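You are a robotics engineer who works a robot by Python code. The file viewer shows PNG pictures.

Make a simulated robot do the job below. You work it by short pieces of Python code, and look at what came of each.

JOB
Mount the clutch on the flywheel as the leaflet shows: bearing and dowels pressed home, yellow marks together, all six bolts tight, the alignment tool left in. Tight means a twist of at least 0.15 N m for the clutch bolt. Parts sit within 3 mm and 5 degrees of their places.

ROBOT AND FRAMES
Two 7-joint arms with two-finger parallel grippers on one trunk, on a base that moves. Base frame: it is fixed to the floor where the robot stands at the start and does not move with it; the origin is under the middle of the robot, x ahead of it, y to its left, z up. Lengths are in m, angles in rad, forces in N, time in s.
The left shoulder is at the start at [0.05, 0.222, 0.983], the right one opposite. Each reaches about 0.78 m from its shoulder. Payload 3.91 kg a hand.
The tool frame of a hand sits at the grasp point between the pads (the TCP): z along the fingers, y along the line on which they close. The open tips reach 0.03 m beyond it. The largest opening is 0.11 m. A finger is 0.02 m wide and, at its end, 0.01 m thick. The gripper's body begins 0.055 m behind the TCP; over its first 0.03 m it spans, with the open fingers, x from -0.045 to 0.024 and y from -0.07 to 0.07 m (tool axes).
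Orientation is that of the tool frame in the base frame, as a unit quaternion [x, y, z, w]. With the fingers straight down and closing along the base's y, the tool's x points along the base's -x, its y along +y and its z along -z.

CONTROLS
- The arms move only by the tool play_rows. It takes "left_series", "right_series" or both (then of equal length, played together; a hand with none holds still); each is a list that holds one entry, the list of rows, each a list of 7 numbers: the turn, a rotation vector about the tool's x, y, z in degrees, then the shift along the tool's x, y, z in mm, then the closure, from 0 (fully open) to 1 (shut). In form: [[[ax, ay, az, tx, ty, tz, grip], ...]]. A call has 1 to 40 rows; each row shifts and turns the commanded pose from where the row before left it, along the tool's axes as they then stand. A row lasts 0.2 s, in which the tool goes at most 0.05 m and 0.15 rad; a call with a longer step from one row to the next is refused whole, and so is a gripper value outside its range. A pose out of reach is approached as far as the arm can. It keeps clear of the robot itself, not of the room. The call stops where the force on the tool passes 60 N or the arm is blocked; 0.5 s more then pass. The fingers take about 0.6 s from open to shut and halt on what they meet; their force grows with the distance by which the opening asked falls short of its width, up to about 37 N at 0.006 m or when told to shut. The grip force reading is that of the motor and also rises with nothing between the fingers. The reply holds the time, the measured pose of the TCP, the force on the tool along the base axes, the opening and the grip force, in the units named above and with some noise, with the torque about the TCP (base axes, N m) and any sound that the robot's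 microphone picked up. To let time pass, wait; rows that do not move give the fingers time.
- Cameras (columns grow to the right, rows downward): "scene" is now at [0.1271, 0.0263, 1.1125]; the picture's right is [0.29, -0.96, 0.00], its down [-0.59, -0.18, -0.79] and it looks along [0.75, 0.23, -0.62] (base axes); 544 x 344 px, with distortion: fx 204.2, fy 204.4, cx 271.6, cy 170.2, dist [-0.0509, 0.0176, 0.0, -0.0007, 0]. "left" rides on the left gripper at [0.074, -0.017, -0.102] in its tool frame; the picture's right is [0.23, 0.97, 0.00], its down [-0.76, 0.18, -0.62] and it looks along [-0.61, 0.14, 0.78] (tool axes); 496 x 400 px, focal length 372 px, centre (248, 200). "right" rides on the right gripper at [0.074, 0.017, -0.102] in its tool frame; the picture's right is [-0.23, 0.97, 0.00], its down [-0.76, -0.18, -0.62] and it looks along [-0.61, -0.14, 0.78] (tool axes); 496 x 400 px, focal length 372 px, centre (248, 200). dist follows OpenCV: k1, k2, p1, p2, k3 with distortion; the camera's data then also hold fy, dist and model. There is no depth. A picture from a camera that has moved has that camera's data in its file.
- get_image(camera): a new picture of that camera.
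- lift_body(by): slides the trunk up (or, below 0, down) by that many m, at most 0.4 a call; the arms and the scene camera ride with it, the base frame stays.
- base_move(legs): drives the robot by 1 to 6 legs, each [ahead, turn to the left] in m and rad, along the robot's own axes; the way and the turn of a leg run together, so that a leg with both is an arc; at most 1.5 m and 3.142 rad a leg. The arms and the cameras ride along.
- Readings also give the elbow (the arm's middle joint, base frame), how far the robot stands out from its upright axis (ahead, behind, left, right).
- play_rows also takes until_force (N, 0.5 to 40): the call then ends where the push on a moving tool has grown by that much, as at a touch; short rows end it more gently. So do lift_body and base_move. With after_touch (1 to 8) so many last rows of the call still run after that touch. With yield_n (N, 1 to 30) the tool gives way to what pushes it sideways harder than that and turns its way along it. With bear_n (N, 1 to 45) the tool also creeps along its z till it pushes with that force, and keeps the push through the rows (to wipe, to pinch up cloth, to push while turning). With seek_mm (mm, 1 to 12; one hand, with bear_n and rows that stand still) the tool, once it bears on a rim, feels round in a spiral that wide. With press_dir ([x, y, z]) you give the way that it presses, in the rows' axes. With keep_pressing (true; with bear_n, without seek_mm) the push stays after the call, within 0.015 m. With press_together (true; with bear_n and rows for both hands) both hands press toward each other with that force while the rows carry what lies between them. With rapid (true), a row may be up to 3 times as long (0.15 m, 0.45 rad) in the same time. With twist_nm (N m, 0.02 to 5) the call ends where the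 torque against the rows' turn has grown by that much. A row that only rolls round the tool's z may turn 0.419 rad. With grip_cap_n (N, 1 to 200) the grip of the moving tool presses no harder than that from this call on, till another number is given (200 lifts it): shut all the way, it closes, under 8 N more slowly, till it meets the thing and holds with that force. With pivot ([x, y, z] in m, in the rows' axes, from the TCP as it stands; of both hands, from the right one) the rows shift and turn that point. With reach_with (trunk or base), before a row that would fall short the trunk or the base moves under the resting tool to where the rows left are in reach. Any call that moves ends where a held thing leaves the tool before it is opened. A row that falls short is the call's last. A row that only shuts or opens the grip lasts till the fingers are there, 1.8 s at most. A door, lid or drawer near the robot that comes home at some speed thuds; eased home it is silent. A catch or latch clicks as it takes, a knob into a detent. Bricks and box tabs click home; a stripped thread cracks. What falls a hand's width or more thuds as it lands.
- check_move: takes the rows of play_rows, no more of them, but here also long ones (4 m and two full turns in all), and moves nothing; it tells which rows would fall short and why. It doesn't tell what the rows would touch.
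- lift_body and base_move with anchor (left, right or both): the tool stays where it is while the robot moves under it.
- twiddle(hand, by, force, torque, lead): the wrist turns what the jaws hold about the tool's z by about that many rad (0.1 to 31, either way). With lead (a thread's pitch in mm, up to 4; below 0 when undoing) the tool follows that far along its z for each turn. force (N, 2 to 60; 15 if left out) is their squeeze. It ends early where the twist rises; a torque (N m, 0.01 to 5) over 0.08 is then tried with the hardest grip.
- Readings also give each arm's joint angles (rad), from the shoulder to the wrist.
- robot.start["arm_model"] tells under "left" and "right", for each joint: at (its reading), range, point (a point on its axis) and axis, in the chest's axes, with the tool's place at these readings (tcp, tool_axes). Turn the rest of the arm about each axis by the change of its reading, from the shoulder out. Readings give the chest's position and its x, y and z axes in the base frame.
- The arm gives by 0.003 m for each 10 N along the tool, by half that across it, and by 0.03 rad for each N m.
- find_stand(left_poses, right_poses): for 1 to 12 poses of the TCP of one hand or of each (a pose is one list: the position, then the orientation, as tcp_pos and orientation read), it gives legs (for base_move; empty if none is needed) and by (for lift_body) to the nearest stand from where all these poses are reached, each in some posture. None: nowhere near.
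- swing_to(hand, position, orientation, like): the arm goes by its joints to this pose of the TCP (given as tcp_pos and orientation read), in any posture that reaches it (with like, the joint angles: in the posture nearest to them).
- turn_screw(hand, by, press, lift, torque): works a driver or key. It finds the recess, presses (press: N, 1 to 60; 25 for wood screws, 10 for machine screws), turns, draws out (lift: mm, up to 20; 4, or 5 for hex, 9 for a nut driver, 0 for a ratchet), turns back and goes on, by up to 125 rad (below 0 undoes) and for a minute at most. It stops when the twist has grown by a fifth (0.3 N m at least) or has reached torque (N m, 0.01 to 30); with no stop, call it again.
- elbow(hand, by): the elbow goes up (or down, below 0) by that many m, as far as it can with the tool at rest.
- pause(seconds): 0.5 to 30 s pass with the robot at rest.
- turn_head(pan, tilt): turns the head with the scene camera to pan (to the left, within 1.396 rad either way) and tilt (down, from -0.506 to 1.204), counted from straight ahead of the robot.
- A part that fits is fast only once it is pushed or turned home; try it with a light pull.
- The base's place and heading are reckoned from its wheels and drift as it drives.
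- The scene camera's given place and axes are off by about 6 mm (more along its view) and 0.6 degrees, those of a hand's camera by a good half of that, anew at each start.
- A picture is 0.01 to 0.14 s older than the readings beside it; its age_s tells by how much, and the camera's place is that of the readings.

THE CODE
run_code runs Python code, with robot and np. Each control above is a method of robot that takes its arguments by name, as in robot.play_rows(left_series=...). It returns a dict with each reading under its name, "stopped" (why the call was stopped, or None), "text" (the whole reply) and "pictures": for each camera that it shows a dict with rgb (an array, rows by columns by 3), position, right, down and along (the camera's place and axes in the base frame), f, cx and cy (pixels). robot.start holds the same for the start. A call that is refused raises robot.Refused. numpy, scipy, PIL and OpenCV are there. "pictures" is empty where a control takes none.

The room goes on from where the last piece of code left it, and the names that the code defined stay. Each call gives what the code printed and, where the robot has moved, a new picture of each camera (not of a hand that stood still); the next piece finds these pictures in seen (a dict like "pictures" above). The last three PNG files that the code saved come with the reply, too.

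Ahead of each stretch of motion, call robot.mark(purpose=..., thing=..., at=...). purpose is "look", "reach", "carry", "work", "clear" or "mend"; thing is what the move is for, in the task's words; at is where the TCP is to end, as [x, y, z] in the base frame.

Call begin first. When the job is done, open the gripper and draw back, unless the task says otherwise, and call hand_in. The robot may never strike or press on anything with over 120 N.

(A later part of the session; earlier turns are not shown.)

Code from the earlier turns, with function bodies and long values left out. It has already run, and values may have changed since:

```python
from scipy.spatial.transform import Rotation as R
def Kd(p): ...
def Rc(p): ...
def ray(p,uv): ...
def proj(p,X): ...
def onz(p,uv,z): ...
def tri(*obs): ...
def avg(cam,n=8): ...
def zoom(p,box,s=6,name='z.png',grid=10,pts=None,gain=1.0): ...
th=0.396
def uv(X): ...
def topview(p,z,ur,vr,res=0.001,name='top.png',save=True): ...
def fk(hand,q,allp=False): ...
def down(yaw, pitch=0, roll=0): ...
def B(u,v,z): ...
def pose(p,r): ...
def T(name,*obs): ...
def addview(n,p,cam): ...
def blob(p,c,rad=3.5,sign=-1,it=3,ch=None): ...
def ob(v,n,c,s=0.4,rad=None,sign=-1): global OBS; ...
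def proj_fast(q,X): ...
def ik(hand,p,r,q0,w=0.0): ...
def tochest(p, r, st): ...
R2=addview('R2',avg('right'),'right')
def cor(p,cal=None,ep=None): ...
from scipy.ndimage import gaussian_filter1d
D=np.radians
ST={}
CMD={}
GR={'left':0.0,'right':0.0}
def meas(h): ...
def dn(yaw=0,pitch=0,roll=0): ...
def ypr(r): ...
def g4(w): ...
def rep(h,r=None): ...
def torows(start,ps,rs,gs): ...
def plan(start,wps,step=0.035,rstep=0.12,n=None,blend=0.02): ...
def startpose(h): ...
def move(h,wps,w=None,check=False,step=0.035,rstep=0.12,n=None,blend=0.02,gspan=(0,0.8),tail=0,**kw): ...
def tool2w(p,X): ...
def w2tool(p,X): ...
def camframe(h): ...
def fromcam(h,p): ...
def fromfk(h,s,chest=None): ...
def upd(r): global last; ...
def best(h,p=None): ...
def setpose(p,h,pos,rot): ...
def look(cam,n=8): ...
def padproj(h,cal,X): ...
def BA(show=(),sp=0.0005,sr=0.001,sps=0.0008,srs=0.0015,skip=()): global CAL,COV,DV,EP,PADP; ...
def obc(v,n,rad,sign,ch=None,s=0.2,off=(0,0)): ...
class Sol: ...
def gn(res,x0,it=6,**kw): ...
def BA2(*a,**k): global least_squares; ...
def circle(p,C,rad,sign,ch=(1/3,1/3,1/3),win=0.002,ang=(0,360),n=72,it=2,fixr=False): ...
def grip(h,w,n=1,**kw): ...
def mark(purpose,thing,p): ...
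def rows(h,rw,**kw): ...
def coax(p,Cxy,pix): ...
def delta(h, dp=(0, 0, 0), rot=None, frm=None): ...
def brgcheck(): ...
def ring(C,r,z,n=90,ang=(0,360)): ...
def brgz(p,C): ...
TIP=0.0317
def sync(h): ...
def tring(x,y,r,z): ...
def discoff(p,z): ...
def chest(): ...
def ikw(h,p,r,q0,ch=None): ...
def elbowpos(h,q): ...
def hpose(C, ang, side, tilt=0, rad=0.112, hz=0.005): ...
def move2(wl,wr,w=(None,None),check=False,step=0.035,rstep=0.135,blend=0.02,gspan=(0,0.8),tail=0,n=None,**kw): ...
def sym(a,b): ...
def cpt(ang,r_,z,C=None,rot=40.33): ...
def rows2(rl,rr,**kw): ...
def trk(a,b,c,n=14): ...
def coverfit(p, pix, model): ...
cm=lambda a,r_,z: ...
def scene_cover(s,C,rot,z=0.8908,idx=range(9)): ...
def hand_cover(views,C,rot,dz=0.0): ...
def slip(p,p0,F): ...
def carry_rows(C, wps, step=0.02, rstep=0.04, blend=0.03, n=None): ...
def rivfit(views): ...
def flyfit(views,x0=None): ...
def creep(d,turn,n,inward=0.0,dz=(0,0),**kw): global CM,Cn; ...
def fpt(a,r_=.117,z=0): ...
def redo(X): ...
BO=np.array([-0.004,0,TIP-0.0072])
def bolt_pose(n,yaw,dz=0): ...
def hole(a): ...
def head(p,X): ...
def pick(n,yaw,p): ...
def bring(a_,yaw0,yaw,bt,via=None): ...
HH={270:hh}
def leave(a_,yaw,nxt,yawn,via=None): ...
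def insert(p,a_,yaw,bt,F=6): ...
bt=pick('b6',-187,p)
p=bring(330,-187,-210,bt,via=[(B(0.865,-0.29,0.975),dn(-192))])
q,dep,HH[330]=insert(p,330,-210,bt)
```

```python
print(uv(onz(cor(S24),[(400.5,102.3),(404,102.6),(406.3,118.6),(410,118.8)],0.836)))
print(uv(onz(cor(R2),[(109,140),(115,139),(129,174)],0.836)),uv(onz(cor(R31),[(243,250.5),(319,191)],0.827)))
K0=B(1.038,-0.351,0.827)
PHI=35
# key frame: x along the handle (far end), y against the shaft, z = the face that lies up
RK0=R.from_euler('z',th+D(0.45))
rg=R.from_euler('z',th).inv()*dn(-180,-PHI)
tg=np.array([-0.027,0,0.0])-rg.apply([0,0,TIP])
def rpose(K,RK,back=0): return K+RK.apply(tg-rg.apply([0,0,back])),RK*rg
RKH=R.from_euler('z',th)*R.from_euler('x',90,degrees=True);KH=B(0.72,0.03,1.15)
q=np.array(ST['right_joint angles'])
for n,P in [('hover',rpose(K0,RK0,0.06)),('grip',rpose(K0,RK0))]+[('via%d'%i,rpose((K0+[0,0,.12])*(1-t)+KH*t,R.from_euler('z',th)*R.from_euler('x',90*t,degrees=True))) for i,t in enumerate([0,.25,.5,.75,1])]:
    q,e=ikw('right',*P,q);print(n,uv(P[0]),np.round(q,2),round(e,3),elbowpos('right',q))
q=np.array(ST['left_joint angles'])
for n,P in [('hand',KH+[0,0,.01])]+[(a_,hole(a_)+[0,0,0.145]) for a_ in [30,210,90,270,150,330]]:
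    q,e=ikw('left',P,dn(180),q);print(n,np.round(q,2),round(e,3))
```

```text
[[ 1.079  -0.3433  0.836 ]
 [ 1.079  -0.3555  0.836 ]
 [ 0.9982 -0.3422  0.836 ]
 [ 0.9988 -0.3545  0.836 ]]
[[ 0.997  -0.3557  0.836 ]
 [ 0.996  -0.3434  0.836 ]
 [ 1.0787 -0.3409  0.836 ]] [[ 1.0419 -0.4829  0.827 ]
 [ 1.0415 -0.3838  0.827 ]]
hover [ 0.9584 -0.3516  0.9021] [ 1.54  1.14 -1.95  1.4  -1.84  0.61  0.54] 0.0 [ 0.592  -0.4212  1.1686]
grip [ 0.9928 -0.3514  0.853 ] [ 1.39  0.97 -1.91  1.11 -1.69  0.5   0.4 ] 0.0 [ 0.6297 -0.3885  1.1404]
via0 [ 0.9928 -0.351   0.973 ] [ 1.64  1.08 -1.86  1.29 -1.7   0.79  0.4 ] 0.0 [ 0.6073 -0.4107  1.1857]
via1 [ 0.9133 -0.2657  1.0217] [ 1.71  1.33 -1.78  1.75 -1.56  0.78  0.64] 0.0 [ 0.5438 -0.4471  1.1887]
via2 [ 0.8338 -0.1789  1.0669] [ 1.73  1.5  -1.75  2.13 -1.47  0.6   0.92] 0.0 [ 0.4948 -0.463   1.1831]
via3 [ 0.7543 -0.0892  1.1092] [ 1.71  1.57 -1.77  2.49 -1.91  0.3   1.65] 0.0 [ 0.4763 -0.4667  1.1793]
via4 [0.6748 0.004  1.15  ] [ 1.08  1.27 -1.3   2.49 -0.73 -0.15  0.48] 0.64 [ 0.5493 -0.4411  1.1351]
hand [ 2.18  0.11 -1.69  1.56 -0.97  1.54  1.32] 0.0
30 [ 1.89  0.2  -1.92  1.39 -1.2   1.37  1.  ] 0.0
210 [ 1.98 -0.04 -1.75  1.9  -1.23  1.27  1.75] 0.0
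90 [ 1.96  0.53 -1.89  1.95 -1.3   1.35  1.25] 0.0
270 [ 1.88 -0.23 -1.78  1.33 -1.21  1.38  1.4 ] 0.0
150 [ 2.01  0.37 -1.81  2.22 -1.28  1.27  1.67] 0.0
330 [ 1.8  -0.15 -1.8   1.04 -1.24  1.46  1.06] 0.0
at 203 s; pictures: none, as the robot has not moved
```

```python
KH=B(0.85,0.09,1.13);K0=B(1.0395,-0.349,0.827)
q=np.array([1.39,.97,-1.91,1.11,-1.69,.5,.4])
for n,P in [('via%d'%i,rpose((K0+[0,0,.12])*(1-t)+KH*t,R.from_euler('z',th)*R.from_euler('x',90*t,degrees=True))) for i,t in enumerate([0,.25,.5,.75,1])]:
    q,e=ikw('right',*P,q);print(n,uv(P[0]),np.round(q,2),round(e,3))
a,b=sync('right');out=B(np.cos(D(330)),np.sin(D(330)),0)
mark('clear','clutch bolt',a+[0,0,0.05]);grip('right',0.020)
mark('reach','hex key',rpose(K0,RK0)[0]);a,b=sync('right')
hv=rpose(K0+[0,0,0.04],RK0)
move('right',[(a+0.003*out+[0,0,0.055],dn(-210)),(B(0.90,-0.29,0.97),dn(-187,-20)),(hv[0]+B(-0.01,0,0.03),hv[1]),hv],w=0.045,gspan=(0.3,0.9),blend=0.02)
p=look('right');zoom(p,(100,30,496,250),3.2,'a.png',gain=1.4,grid=20,pts=proj(cor(p),K0+RK0.apply([[x,y,.009] for x in [-.041,0,.041] for y in [-.006,.006]]+[[0,-.133,0]])))
```

```text
via0 [ 0.9943 -0.349   0.973 ] [ 1.64  1.08 -1.86  1.28 -1.7   0.79  0.4 ] 0.0
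via1 [ 0.9469 -0.2492  1.0167] [ 1.68  1.2  -1.78  1.62 -1.54  0.75  0.63] 0.0
via2 [ 0.8996 -0.1479  1.0569] [ 1.67  1.25 -1.74  1.9  -1.49  0.54  0.96] 0.0
via3 [ 0.8522 -0.0437  1.0942] [ 1.37  1.18 -1.44  2.14 -2.03  0.34  1.72] 0.0
via4 [0.8048 0.064  1.13  ] [ 0.75  0.74 -0.85  2.27 -2.73  0.54  2.24] 0.0
right t 204.0 uvz [ 0.8359 -0.0132  0.919 ] ypr [149.97  -0.12   0.11] F [ 0.2 -0.4  1.4] T [0.   0.01 0.04] w 0.0206 gf 0.1 stop None ["right joints allow a turn about the tool's z of: [1.222, -4.712]", 'stops so far: 1']
right t 207.7 uvz [ 0.9941 -0.3481  0.8914] ypr [-179.86  -34.6    -0.38] F [ 0.1 -0.3 -0.2] T [ 0.02 -0.01 -0.02] w 0.0439 gf 0.1 stop None ["right joints allow a turn about the tool's z of: [2.618, -3.316]", 'stops so far: 1']
   err mm [-0.3  1.3 -1.6] deg 0.51 q [1.436, 1.011, -1.845, 1.178, -1.726, 0.609, 0.405]
view R75 [ 0.9935 -0.3491  0.8917] [-179.86  -34.66   -0.3 ] [[0.5, 1.1, -0.3], [0.9, -1.2, -0.3], [-1.4, 0.2, 0.6]]
at 208 s; pictures: scene, right, a.png
```

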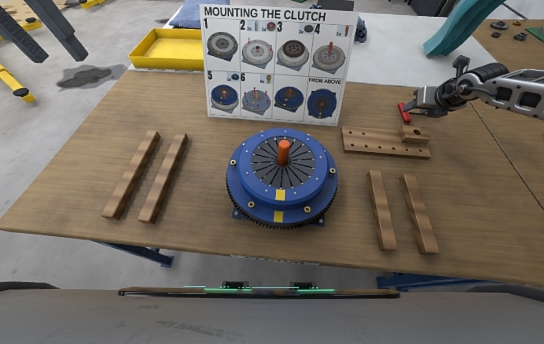

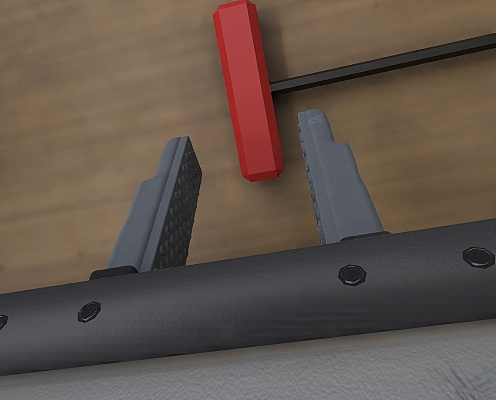

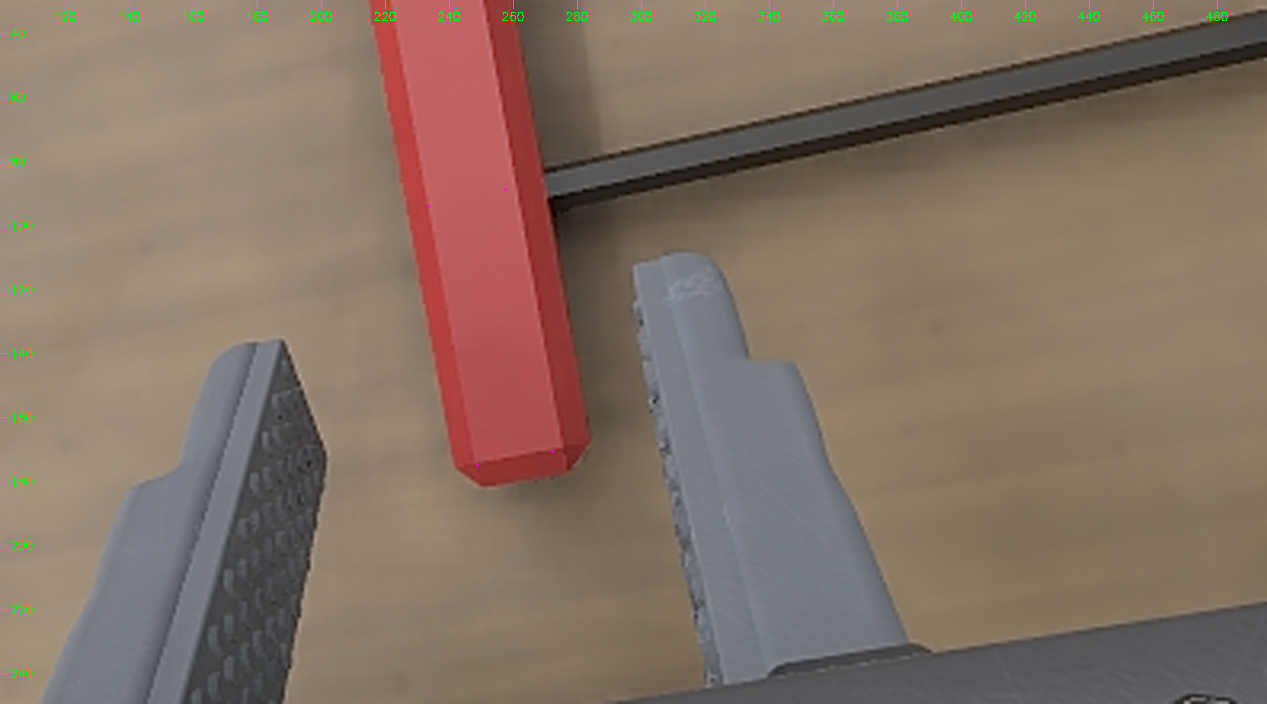

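```python
print(CMD, GR)
rep('right'); rep('left')
```

```text
{'left': (array([0.5216, 0.6191, 1.17  ]), Rotation.from_matrix(array([[ 0.8416,  0.5401,  0.    ],
                            [ 0.5401, -0.8416,  0.    ],
                            [ 0.    ,  0.    , -1.    ]]))), 'right': (array([1.0521, 0.0612, 0.893 ]), Rotation.from_matrix(array([[ 0.7533,  0.393 ,  0.5274],
                            [ 0.3219, -0.9196,  0.2254],
                            [ 0.5736, -0.    , -0.8192]])))} {'left': 0.5909090909090909, 'right': 0.5909090909090909}
right t 207.7 uvz [ 0.9941 -0.3481  0.8914] ypr [-179.86  -34.6    -0.38] F [ 0.1 -0.3 -0.2] T [ 0.02 -0.01 -0.02] w 0.0439 gf 0.1 stop None ["right joints allow a turn about the tool's z of: [2.618, -3.316]", 'stops so far: 1']
left t 207.7 uvz [0.7201 0.3731 1.1695] ypr [-170.28   -0.01    0.36] F [ 0.1 -0.3 -0.3] T [-0.   -0.01  0.  ] w 0.0449 gf 0.1 stop None ["right joints allow a turn about the tool's z of: [2.618, -3.316]", 'stops so far: 1']
at 208 s; pictures: none, as the robot has not moved
```

```python
print(rg.as_matrix(), tg, uv(K0), RK0.as_euler('xyz',degrees=True), uv(KH), RKH.as_matrix())
p,r=rpose(K0,RK0); print(uv(p),ypr(r))
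p,r=rpose(KH,RKH); print(uv(p),ypr(r), [uv(x) for x in r.as_matrix().T])
from PIL import Image
Image.fromarray(R75['rgb'].astype(np.uint8)).resize((992,800)).save('a.png')
s=look('scene')
Image.fromarray(s['rgb'].astype(np.uint8)).resize((1088,688)).save('b.png')
```

```text
[[ 0.8192  0.      0.5736]
 [ 0.     -1.      0.    ]
 [ 0.5736  0.     -0.8192]] [-0.0452 -0.      0.026 ] [ 1.0395 -0.349   0.827 ] [ 0.      0.     23.1391] [0.85 0.09 1.13] [[ 0.9226 -0.      0.3857]
 [ 0.3857  0.     -0.9226]
 [ 0.      1.      0.    ]]
[ 0.9943 -0.3494  0.853 ] [-179.55  -35.      0.  ]
[0.8048 0.064  1.13  ] [145.  -0. -90.] [array([ 0.8192, -0.5736,  0.    ]), array([ 0., -0., -1.]), array([0.5736, 0.8192, 0.    ])]
view S25
at 208 s; pictures: a.png, b.png
```

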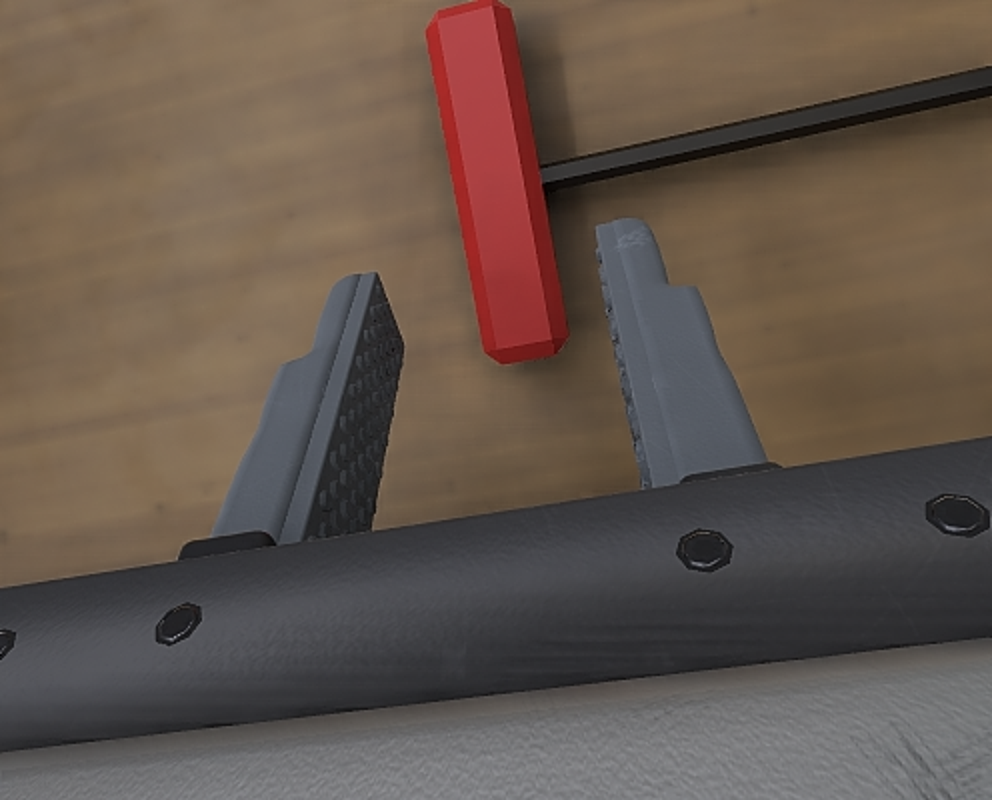

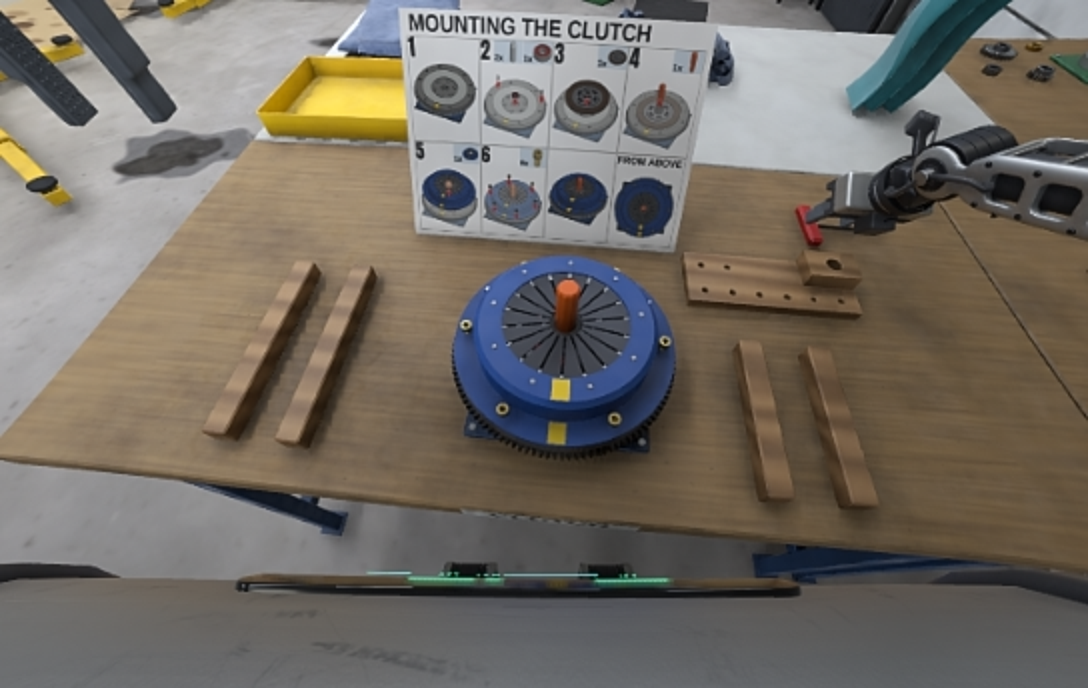

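```python
p,r=rpose(K0,RK0)
mark('reach','hex key',p)
CMD['right']=R75['tcp']
move('right',[(p,r)],step=0.015,until_force=6)
v=look('right')
Image.fromarray(v['rgb'].astype(np.uint8)).resize((992,800)).save('a.png')
```

```text
right t 209.6 uvz [ 0.9948 -0.3489  0.8522] ypr [-179.95  -35.13   -0.43] F [-0.8 -0.4  0.1] T [-0.    0.04  0.03] w 0.0439 gf 0.1 stop None ["right joints allow a turn about the tool's z of: [2.618, -3.316]", 'stops so far: 1']
   err mm [ 0.5  0.4 -0.8] deg 0.4 q [1.344, 0.96, -1.841, 1.093, -1.714, 0.515, 0.391]
view R76 [ 0.995  -0.3492  0.8534] [-179.97  -35.19   -0.47] [[-0.2, 0.3, -1.2], [1.0, -0.5, 0.1], [-0.9, 0.2, 1.1]]
at 210 s; pictures: scene, right, a.png
```

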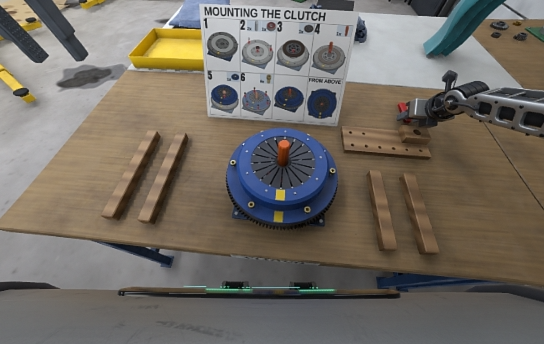

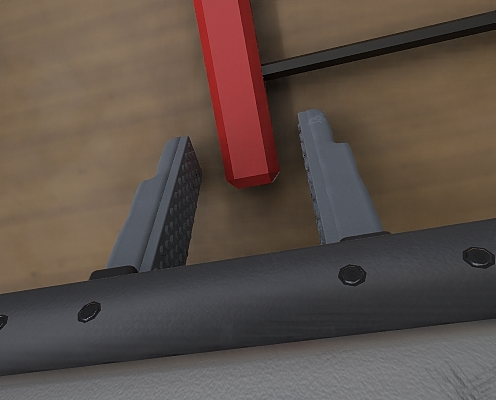

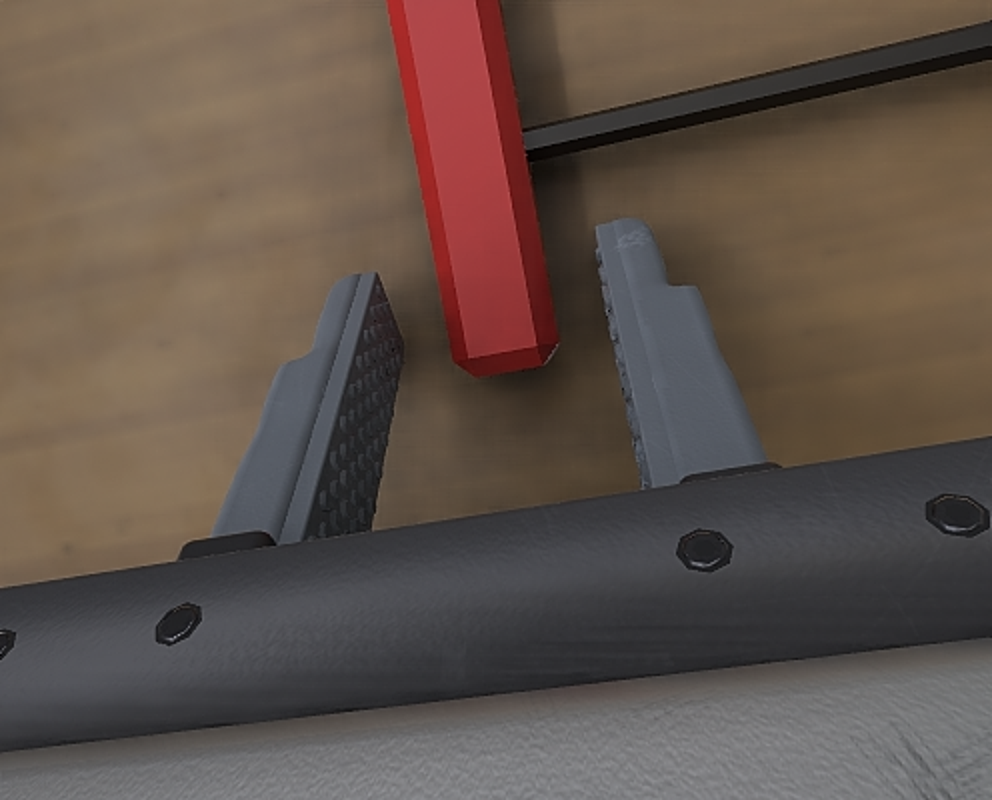

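```python
zoom(R75,(225,150,305,200),12,'a.png',10,gain=1.3)
zoom(R76,(210,150,300,200),11,'b.png',10,gain=1.3)
for a,b in [((248.3,177.7),(232.8,178.3)),((277.3,170.8),(271.8,170.8)),((270.5,82.3),(261.8,63.8))]:
    X=tri((cor(R75),a),(cor(R76),b)); print(X)
```

```text
(array([1.0548, 0.064 , 0.87  ]), [array([ 0.3, -2.2]), array([-0.5,  3. ])])
(array([1.0601, 0.0524, 0.8763]), [array([ 0.8, -1.6]), array([-1. ,  2.2])])
(array([1.0991, 0.0674, 0.841 ]), [array([-0.6,  0.3]), array([ 0.7, -0.4])])
at 210 s; pictures: a.png, b.png
```

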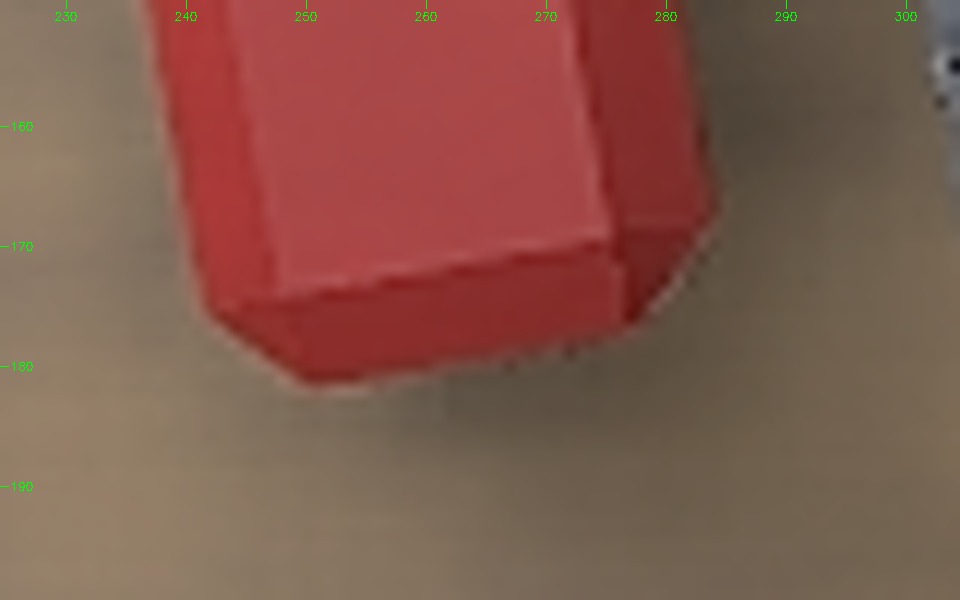

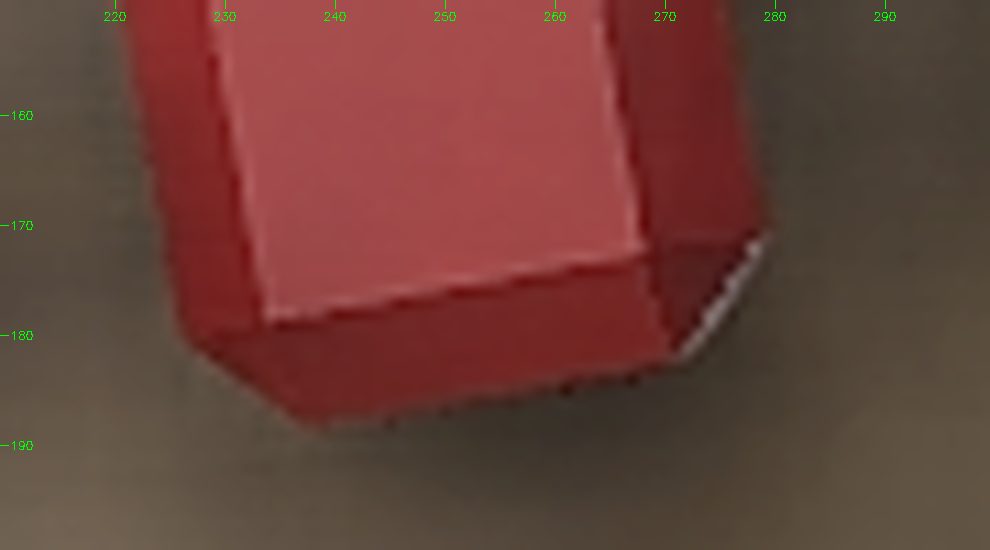

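```python
for a,b in [((247.8,174.3),(234.0,178.8)),((275.3,168.8),(268.2,172.0)),((242,175.3),(226.2,180.2)),((284.3,167.5),(279.6,170.3)),((249.8,181.8),(237.5,188.3)),((276.7,176.6),(271.6,182))]:
    X,e=tri((cor(R75),a),(cor(R76),b)); print(uv(X),e, uv(onz(cor(R76),b,0.836)),uv(onz(cor(R75),a,0.836)))
```

```text
[ 0.9988 -0.3447  0.8488] [array([-0. , -0.2]), array([0. , 0.3])] [ 0.9992 -0.3423  0.836 ] [ 0.9989 -0.3429  0.836 ]
[ 0.9988 -0.3586  0.8616] [array([ 0. , -0.2]), array([-0. ,  0.2])] [ 0.9994 -0.3564  0.836 ] [ 0.9992 -0.357   0.836 ]
[ 0.9988 -0.3424  0.8524] [array([-0. , -0.2]), array([0. , 0.3])] [ 0.9992 -0.3391  0.836 ] [ 0.9989 -0.3399  0.836 ]
[ 0.9986 -0.3628  0.8692] [array([ 0. , -0.2]), array([-0. ,  0.2])] [ 0.9993 -0.361   0.836 ] [ 0.999  -0.3615  0.836 ]
[ 0.9951 -0.3436  0.839 ] [array([-0. , -0.2]), array([0. , 0.2])] [ 0.9951 -0.3431  0.836 ] [ 0.995  -0.3432  0.836 ]
[ 0.9952 -0.3567  0.8315] [array([-0., -0.]), array([0. , 0.1])] [ 0.9953 -0.3571  0.836 ] [ 0.9952 -0.357   0.836 ]
at 210 s; pictures: none, as the robot has not moved
```

```python
grip('right',0.0,grip_cap_n=200)
v=look('right')
Image.fromarray(v['rgb'].astype(np.uint8)).resize((992,800)).save('a.png')
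```

```text
right t 210.4 uvz [ 0.9943 -0.3499  0.8516] ypr [-179.64  -35.14    0.16] F [-0.3 -0.1  1.3] T [ 0.01 -0.01  0.04] w 0.0214 gf 36.9 stop None ["right joints allow a turn about the tool's z of: [2.618, -3.316]", 'stops so far: 1']
view R77 [ 0.9946 -0.3508  0.8529] [-179.61  -35.3     0.12] [[-0.3, 0.9, -1.3], [0.7, -1.9, -0.6], [-0.4, 0.9, 1.9]]
at 210 s; pictures: scene, right, a.png
```

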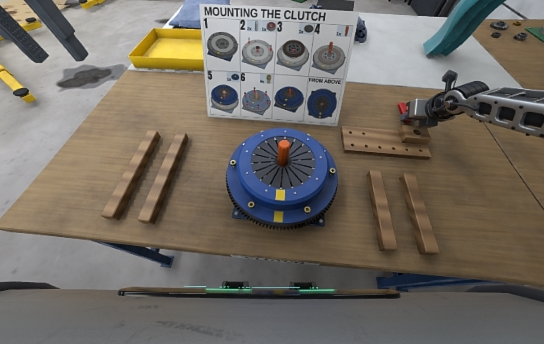

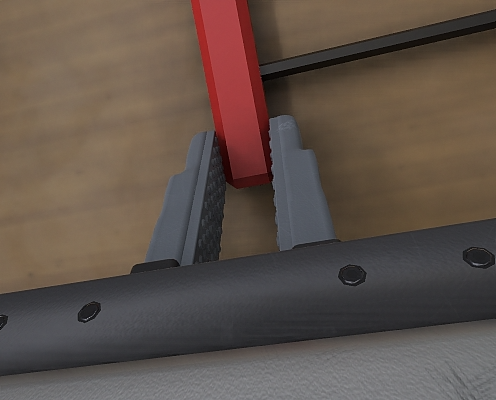

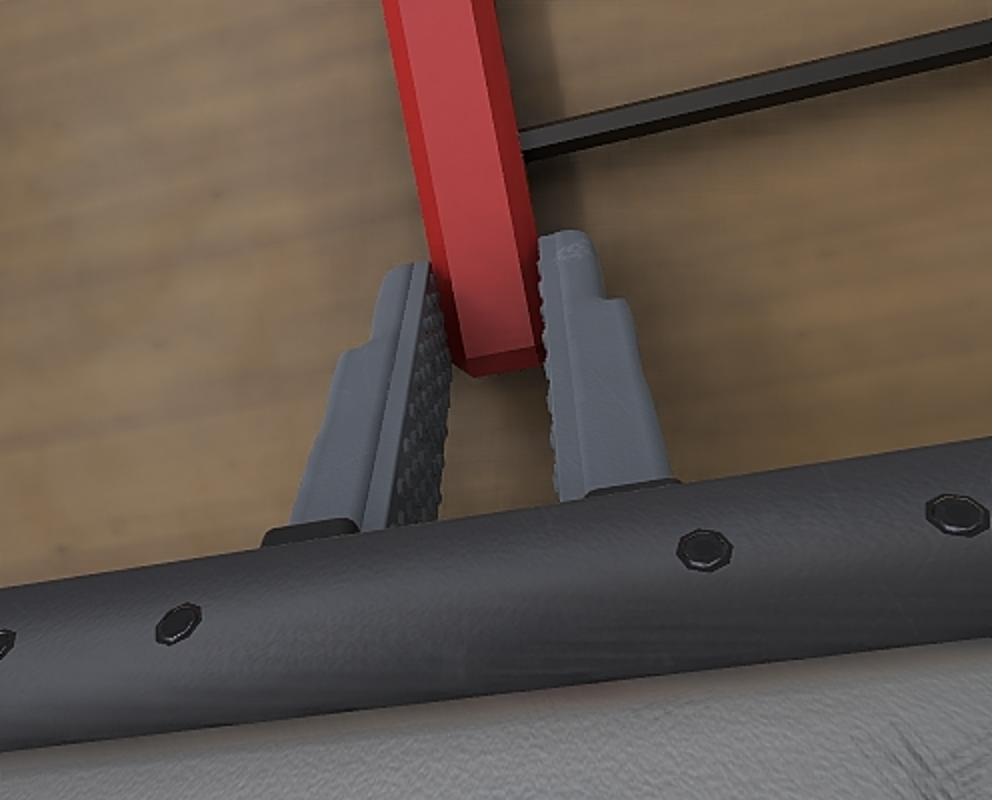

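```python
p0,r0=rpose(K0,RK0);p1,r1=rpose(KH,RKH)
up=np.array([0,0,1.])
wr=[(p0+0.12*up,r0),(p1,r1)]
wl=[(KH+0.075*up+B(0,0.08,0),dn(180)),(KH+0.075*up,dn(180))]
move2(wl,wr,w=(0.045,None),check=True,blend=0.04)
move2(wl+[(KH+0.005*up,dn(180))],wr,w=(0.045,None),check=True,blend=0.04)
```

```text
19 every row is in reach
19 every row is in reach
at 210 s; pictures: scene
```

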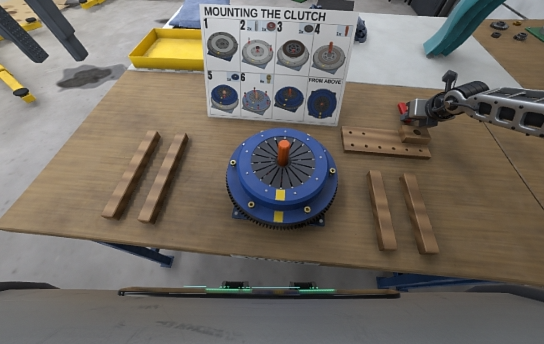

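```python
mark('carry','hex key',p1)
move2(wl,wr,w=(0.045,None),blend=0.04,step=0.028,rstep=0.11)
vr=look('right');vl=look('left');s=look('scene')
Image.fromarray(vr['rgb'].astype(np.uint8)).resize((992,800)).save('a.png')
Image.fromarray(vl['rgb'].astype(np.uint8)).resize((992,800)).save('b.png')
Image.fromarray(s['rgb'].astype(np.uint8)).resize((1088,688)).save('c.png')
```

```text
left t 215.6 uvz [0.8492 0.0914 1.207 ] ypr [179.8   -0.02   0.47] F [ 0.1 -0.4 -1.2] T [ 0.02  0.01 -0.02] w 0.0449 gf 0.0 stop None ["left joints allow a turn about the tool's z of: [3.84, -2.443]", "right joints allow a turn about the tool's z of: [1.745, -5.411]", 'stops so far: 1']
   err mm [-0.8  1.4  2. ] deg 0.51 q [2.101, 0.037, -1.73, 0.937, -1.056, 1.772, 0.815]
right t 215.6 uvz [0.8041 0.0631 1.1319] ypr [145.38   0.23 -89.89] F [ 0.5 -1.   0. ] T [-0.03  0.    0.02] w 0.0214 gf 36.8 stop None ["left joints allow a turn about the tool's z of: [3.84, -2.443]", "right joints allow a turn about the tool's z of: [1.745, -5.411]", 'stops so far: 1']
   err mm [-0.7 -0.9  1.9] deg 0.46 q [0.785, 0.761, -0.892, 2.271, -2.752, 0.529, 2.293]
view R78 [0.8035 0.0633 1.1319] [145.3    0.22 -89.93] [[0.5, -0.2, -0.0], [-0.7, -0.2, 0.2], [0.2, 0.3, -0.2]]
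view L18 [0.8497 0.0918 1.2069] [179.83  -0.02   0.43] [[-0.5, -0.4, 0.1], [0.4, 0.5, -0.3], [0.1, -0.1, 0.2]]
view S26
at 216 s; pictures: scene, right, left, a.png, b.png, c.png
```

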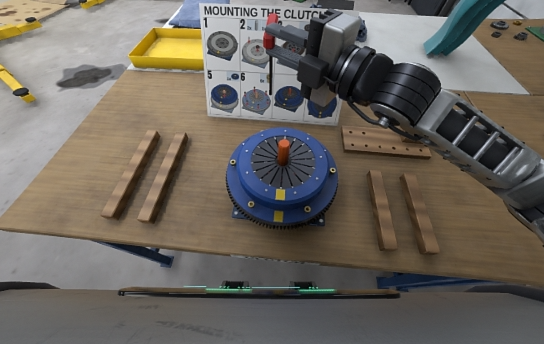

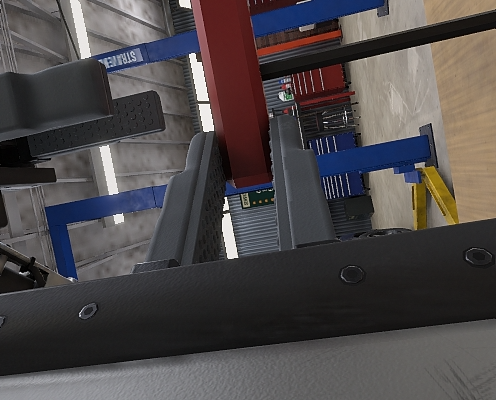

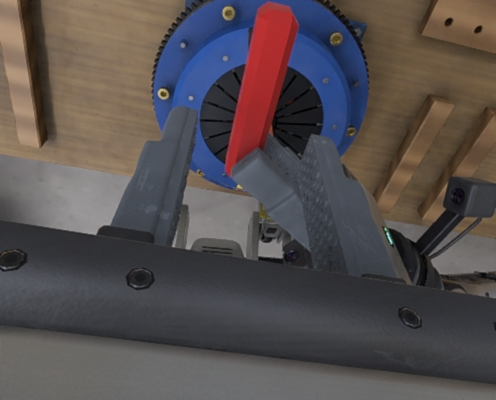

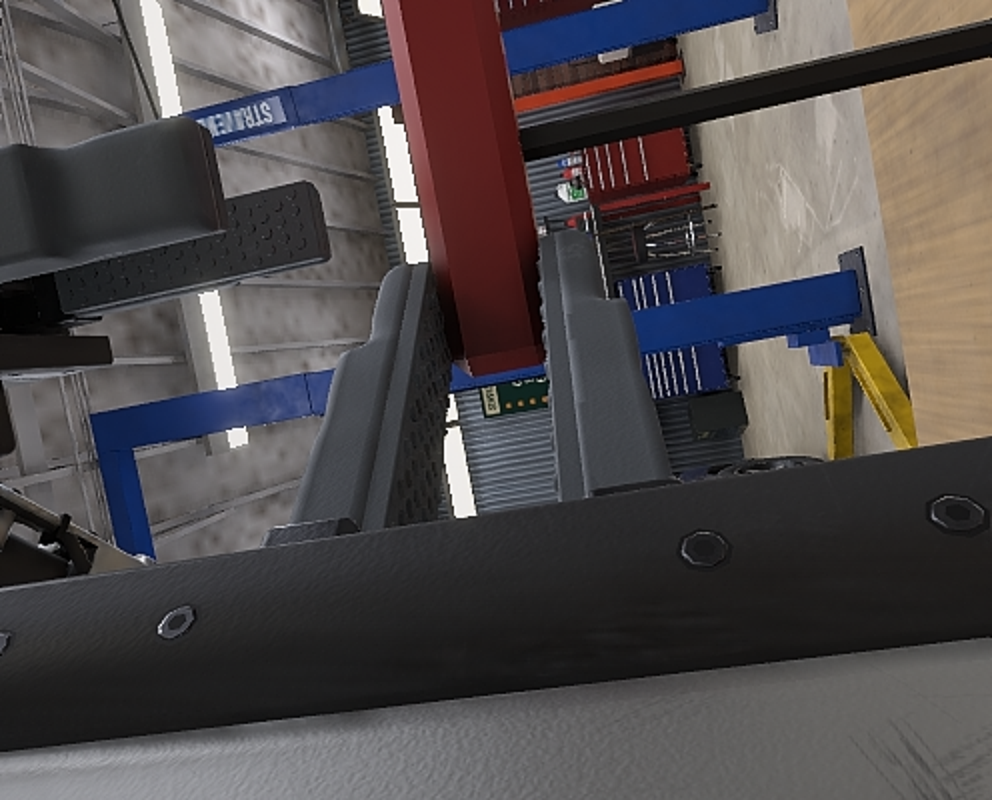

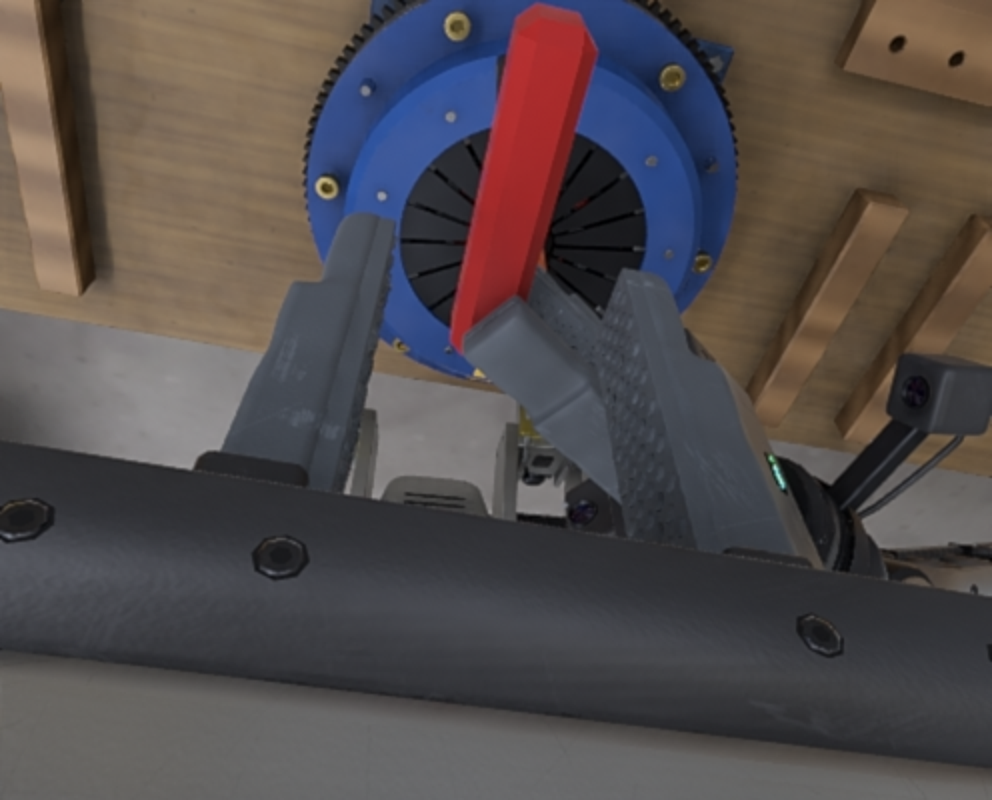

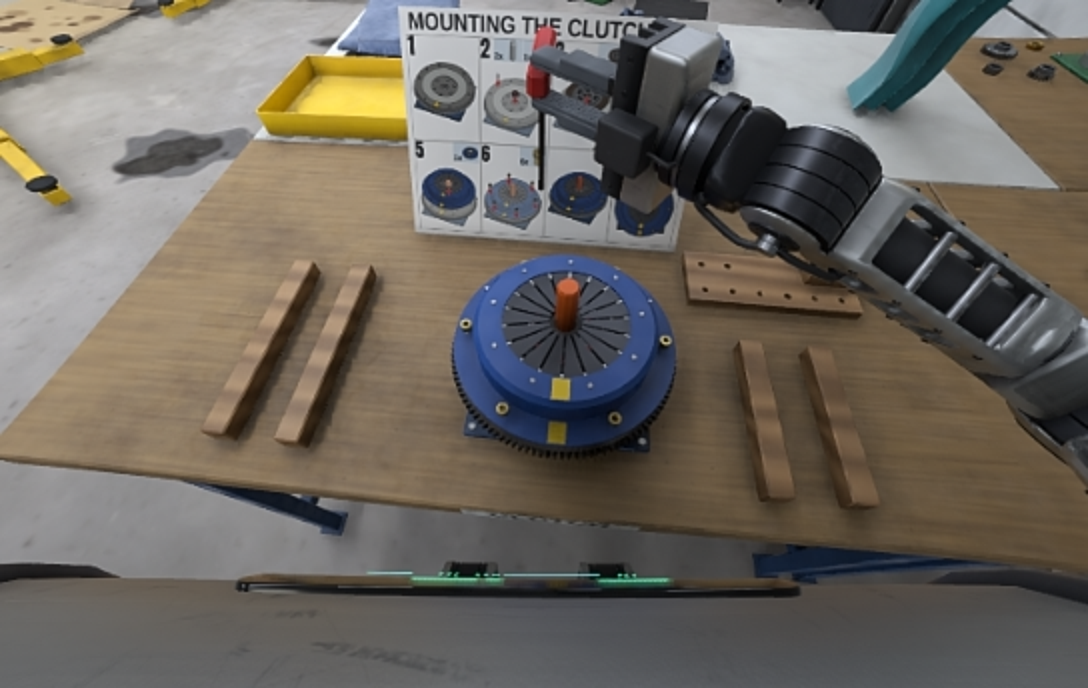

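```python
def keypts(L=0.1335,c=0.004):
    P=[]
    hx,hy,hz=0.045,0.011,0.009
    for sx in(-1,1):
        for sy in(-1,1):
            for sz in(-1,1):
                P+= [[sx*hx,sy*(hy-c),sz*(hz-c)],[sx*(hx-c),sy*hy,sz*(hz-c)],[sx*(hx-c),sy*(hy-c),sz*hz]]
    for y in np.linspace(-0.011,-L,12): P.append([0,y,0])
    return np.array(P)
def keyfromright(v):
    a,b=v['tcp'];RK=b*rg.inv();return a-RK.apply(tg),RK
K,RK=keyfromright(R78)
print(uv(K),[uv(x) for x in RK.as_matrix().T])
X=K+RK.apply(keypts())
zoom(R78,(170,0,496,200),3,'a.png',20,pts=proj(cor(R78),X),gain=1.8)
zoom(L18,(200,0,320,190),5,'b.png',10,pts=proj(cor(L18),X),gain=1.3)
zoom(S26,(245,5,305,105),10,'c.png',10,pts=proj(cor(S26),X),gain=1.3)
```

```text
[0.8486 0.0895 1.1318] [array([ 1.    ,  0.0052, -0.0039]), array([ 0.004 , -0.0012,  1.    ]), array([ 0.0052, -1.    , -0.0012])]
at 216 s; pictures: a.png, b.png, c.png
```

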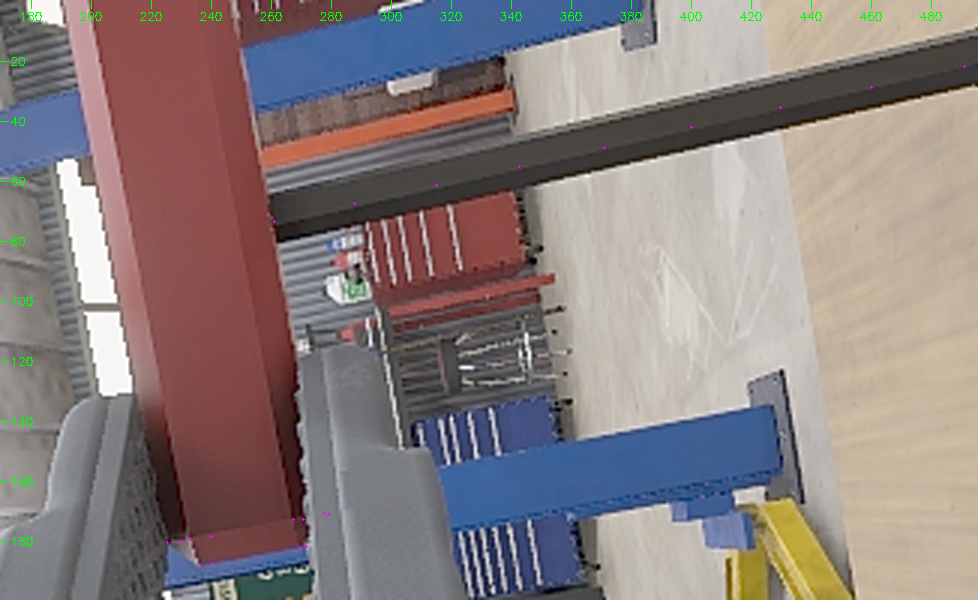

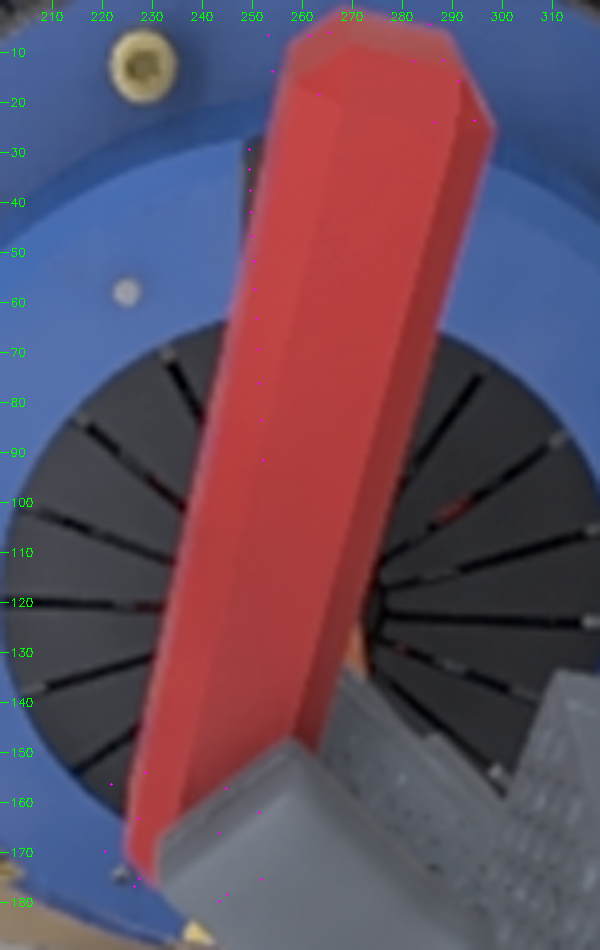

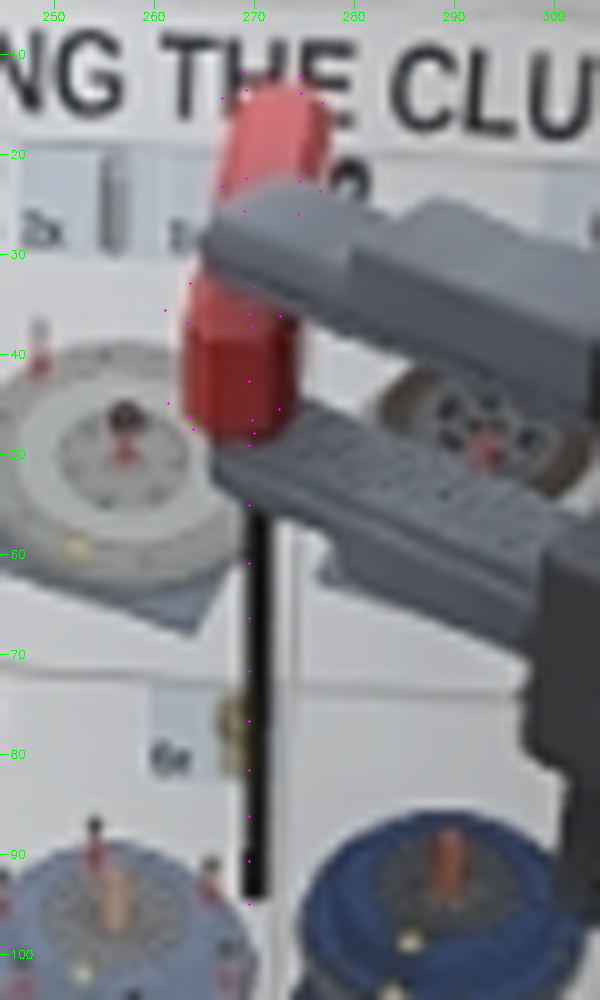

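```python
from scipy.optimize import least_squares
from scipy.ndimage import map_coordinates
def shaftline(v,K,RK,ys,hw,):
    # returns centre pixel of the dark shaft at each y
    c=cor(v);g=v['rgb'].astype(float).max(2);out=[]
    for y in ys:
        a=proj(c,K+RK.apply([0,y,0]));b=proj(c,K+RK.apply([0,y-0.002,0]));t=(b-a)/np.linalg.norm(b-a);n=np.array([-t[1],t[0]])
        s=np.arange(-hw*1.8,hw*1.8,0.1)
        pr=np.mean([map_coordinates(g,((a+k*t)[None]+s[:,None]*n).T[::-1],order=1,mode='nearest') for k in(-1,0,1)],0)
        d=np.gradient(gaussian_filter1d(pr,5))
        m=(s<-hw*0.4);i=np.argmin(np.where(m,d,9));j=np.argmax(np.where(s>hw*0.4,d,-9))
        out.append((a+n*(s[i]+s[j])/2,s[j]-s[i],(s[i]+s[j])/2,y))
    return out
SR=shaftline(R77,*keyfromright(R77),np.linspace(-0.03,-0.095,8),8);print([(round(x[1],1),round(x[2],1)) for x in SR])
SR=shaftline(R78,K,RK,np.linspace(-0.05,-0.098,8),8);print([(round(x[1],1),round(x[2],1)) for x in SR])
SS=shaftline(S26,K+B(0,-.0015,0),RK,np.linspace(-0.045,-0.128,8),2);print([(round(x[1],1),round(x[2],1)) for x in SS])
obs=[(L18,(0.041,0.011,-0.005),(267.5,19.5)),(L18,(0.041,0.011,0.005),(290.5,24.5)),(L18,(0.041,0.007,0.009),(298.7,25)),(L18,(0.041,0.007,-0.009),(257.7,14.5)),(L18,(0.041,-0.007,-0.009),(257,8.5)),(L18,(0.045,-0.007,-0.005),(268,1)),(L18,(0.045,-0.007,0.005),(289,6)),(L18,(-0.041,0.007,-0.009),(224.3,170.5)),
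 (L18,'tip',(252.5,29.5)),(S26,'tip',(270,93.6)),(S26,(-0.045,0,0),(268.7,42.7)),(R78,(-0.041,0.007,0.009),(232.3,178.8)),(R78,(-0.041,-0.007,0.009),(266.5,172.3))]
def res(x,full=False):
    K2=K+x[:3];R2=RK*R.from_rotvec(x[3:6]);r=[]
    for v,P,px in obs:
        P=(0,-x[6],0) if P=='tip' else P
        r+=list(proj(cor(v),K2+R2.apply(P))-px)
    for v,S_ in((R78,SR),(S26,SS)):
        a=proj(cor(v),K2);b=proj(cor(v),K2+R2.apply([0,-.1,0]));t=(b-a)/np.linalg.norm(b-a);n=np.array([-t[1],t[0]])
        r+=[(q[0]-a)@n for q in S_]
    return np.array(r)
f=least_squares(res,[0,0,0,0,0,0,0.1335],loss='soft_l1',x_scale=[.001]*3+[.01]*3+[.001])
K1=K+f.x[:3];RK1=RK*R.from_rotvec(f.x[3:6]);KL=f.x[6]
print(uv(K1),[uv(x) for x in RK1.as_matrix().T],KL,np.round(res(f.x),1))
print('in left tool',w2tool(L18,K1),(L18['tcp'][1].inv()*RK1).as_matrix())
# left finger corners in right view
FP=np.array([[sx*0.01,sy*0.0225,z] for sx in(-1,1) for sy in(-1,1) for z in(0.03,0.02,0.01,0)])
zoom(R78,(0,40,200,180),5,'a.png',10,pts=proj(cor(R78),tool2w(L18,FP)),gain=1.8)
```

```text
[(np.float64(17.4), np.float64(-1.1)), (np.float64(17.5), np.float64(-1.3)), (np.float64(17.5), np.float64(-1.5)), (np.float64(17.8), np.float64(-1.5)), (np.float64(17.8), np.float64(-1.7)), (np.float64(18.2), np.float64(-1.8)), (np.float64(18.3), np.float64(-2.1)), (np.float64(18.4), np.float64(-2.2))]
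[(np.float64(17.5), np.float64(-1.6)), (np.float64(17.7), np.float64(-1.7)), (np.float64(17.9), np.float64(-1.7)), (np.float64(17.7), np.float64(-1.8)), (np.float64(18.0), np.float64(-1.8)), (np.float64(18.3), np.float64(-2.0)), (np.float64(18.4), np.float64(-1.9)), (np.float64(18.4), np.float64(-2.2))]
[(np.float64(3.0), np.float64(0.1)), (np.float64(2.9), np.float64(-0.2)), (np.float64(2.9), np.float64(-0.1)), (np.float64(2.9), np.float64(-0.1)), (np.float64(2.7), np.float64(-0.0)), (np.float64(2.7), np.float64(-0.0)), (np.float64(2.6), np.float64(0.0)), (np.float64(2.8), np.float64(0.1))]
[0.8486 0.0875 1.1319] [array([ 0.9999,  0.0103, -0.0009]), array([ 0.001 , -0.0019,  1.    ]), array([ 0.0103, -0.9999, -0.002 ])] 0.13167798599866265 [ 0.1  0.3 -0.   0.7 -0.3 -0.2  0.3  0.7  0.  -0.8 -0.3 -0.8  0.1 -0.6  0.1  0.2 -0.7  0.7  0.3  0.6 -0.8 -0.8 -0.1  0.2  0.4  0.2  0.1  0.1  0.1
  0.1  0.1  0.   0.1 -0.1  0.3 -0.   0.1  0.1  0.2  0.2  0.2  0.3]
in left tool [-0.0012  0.0037  0.0751] [[ 0.9999  0.0014  0.0132]
 [-0.0132  0.0095  0.9999]
 [ 0.0013 -1.      0.0095]]
at 216 s; pictures: a.png
```

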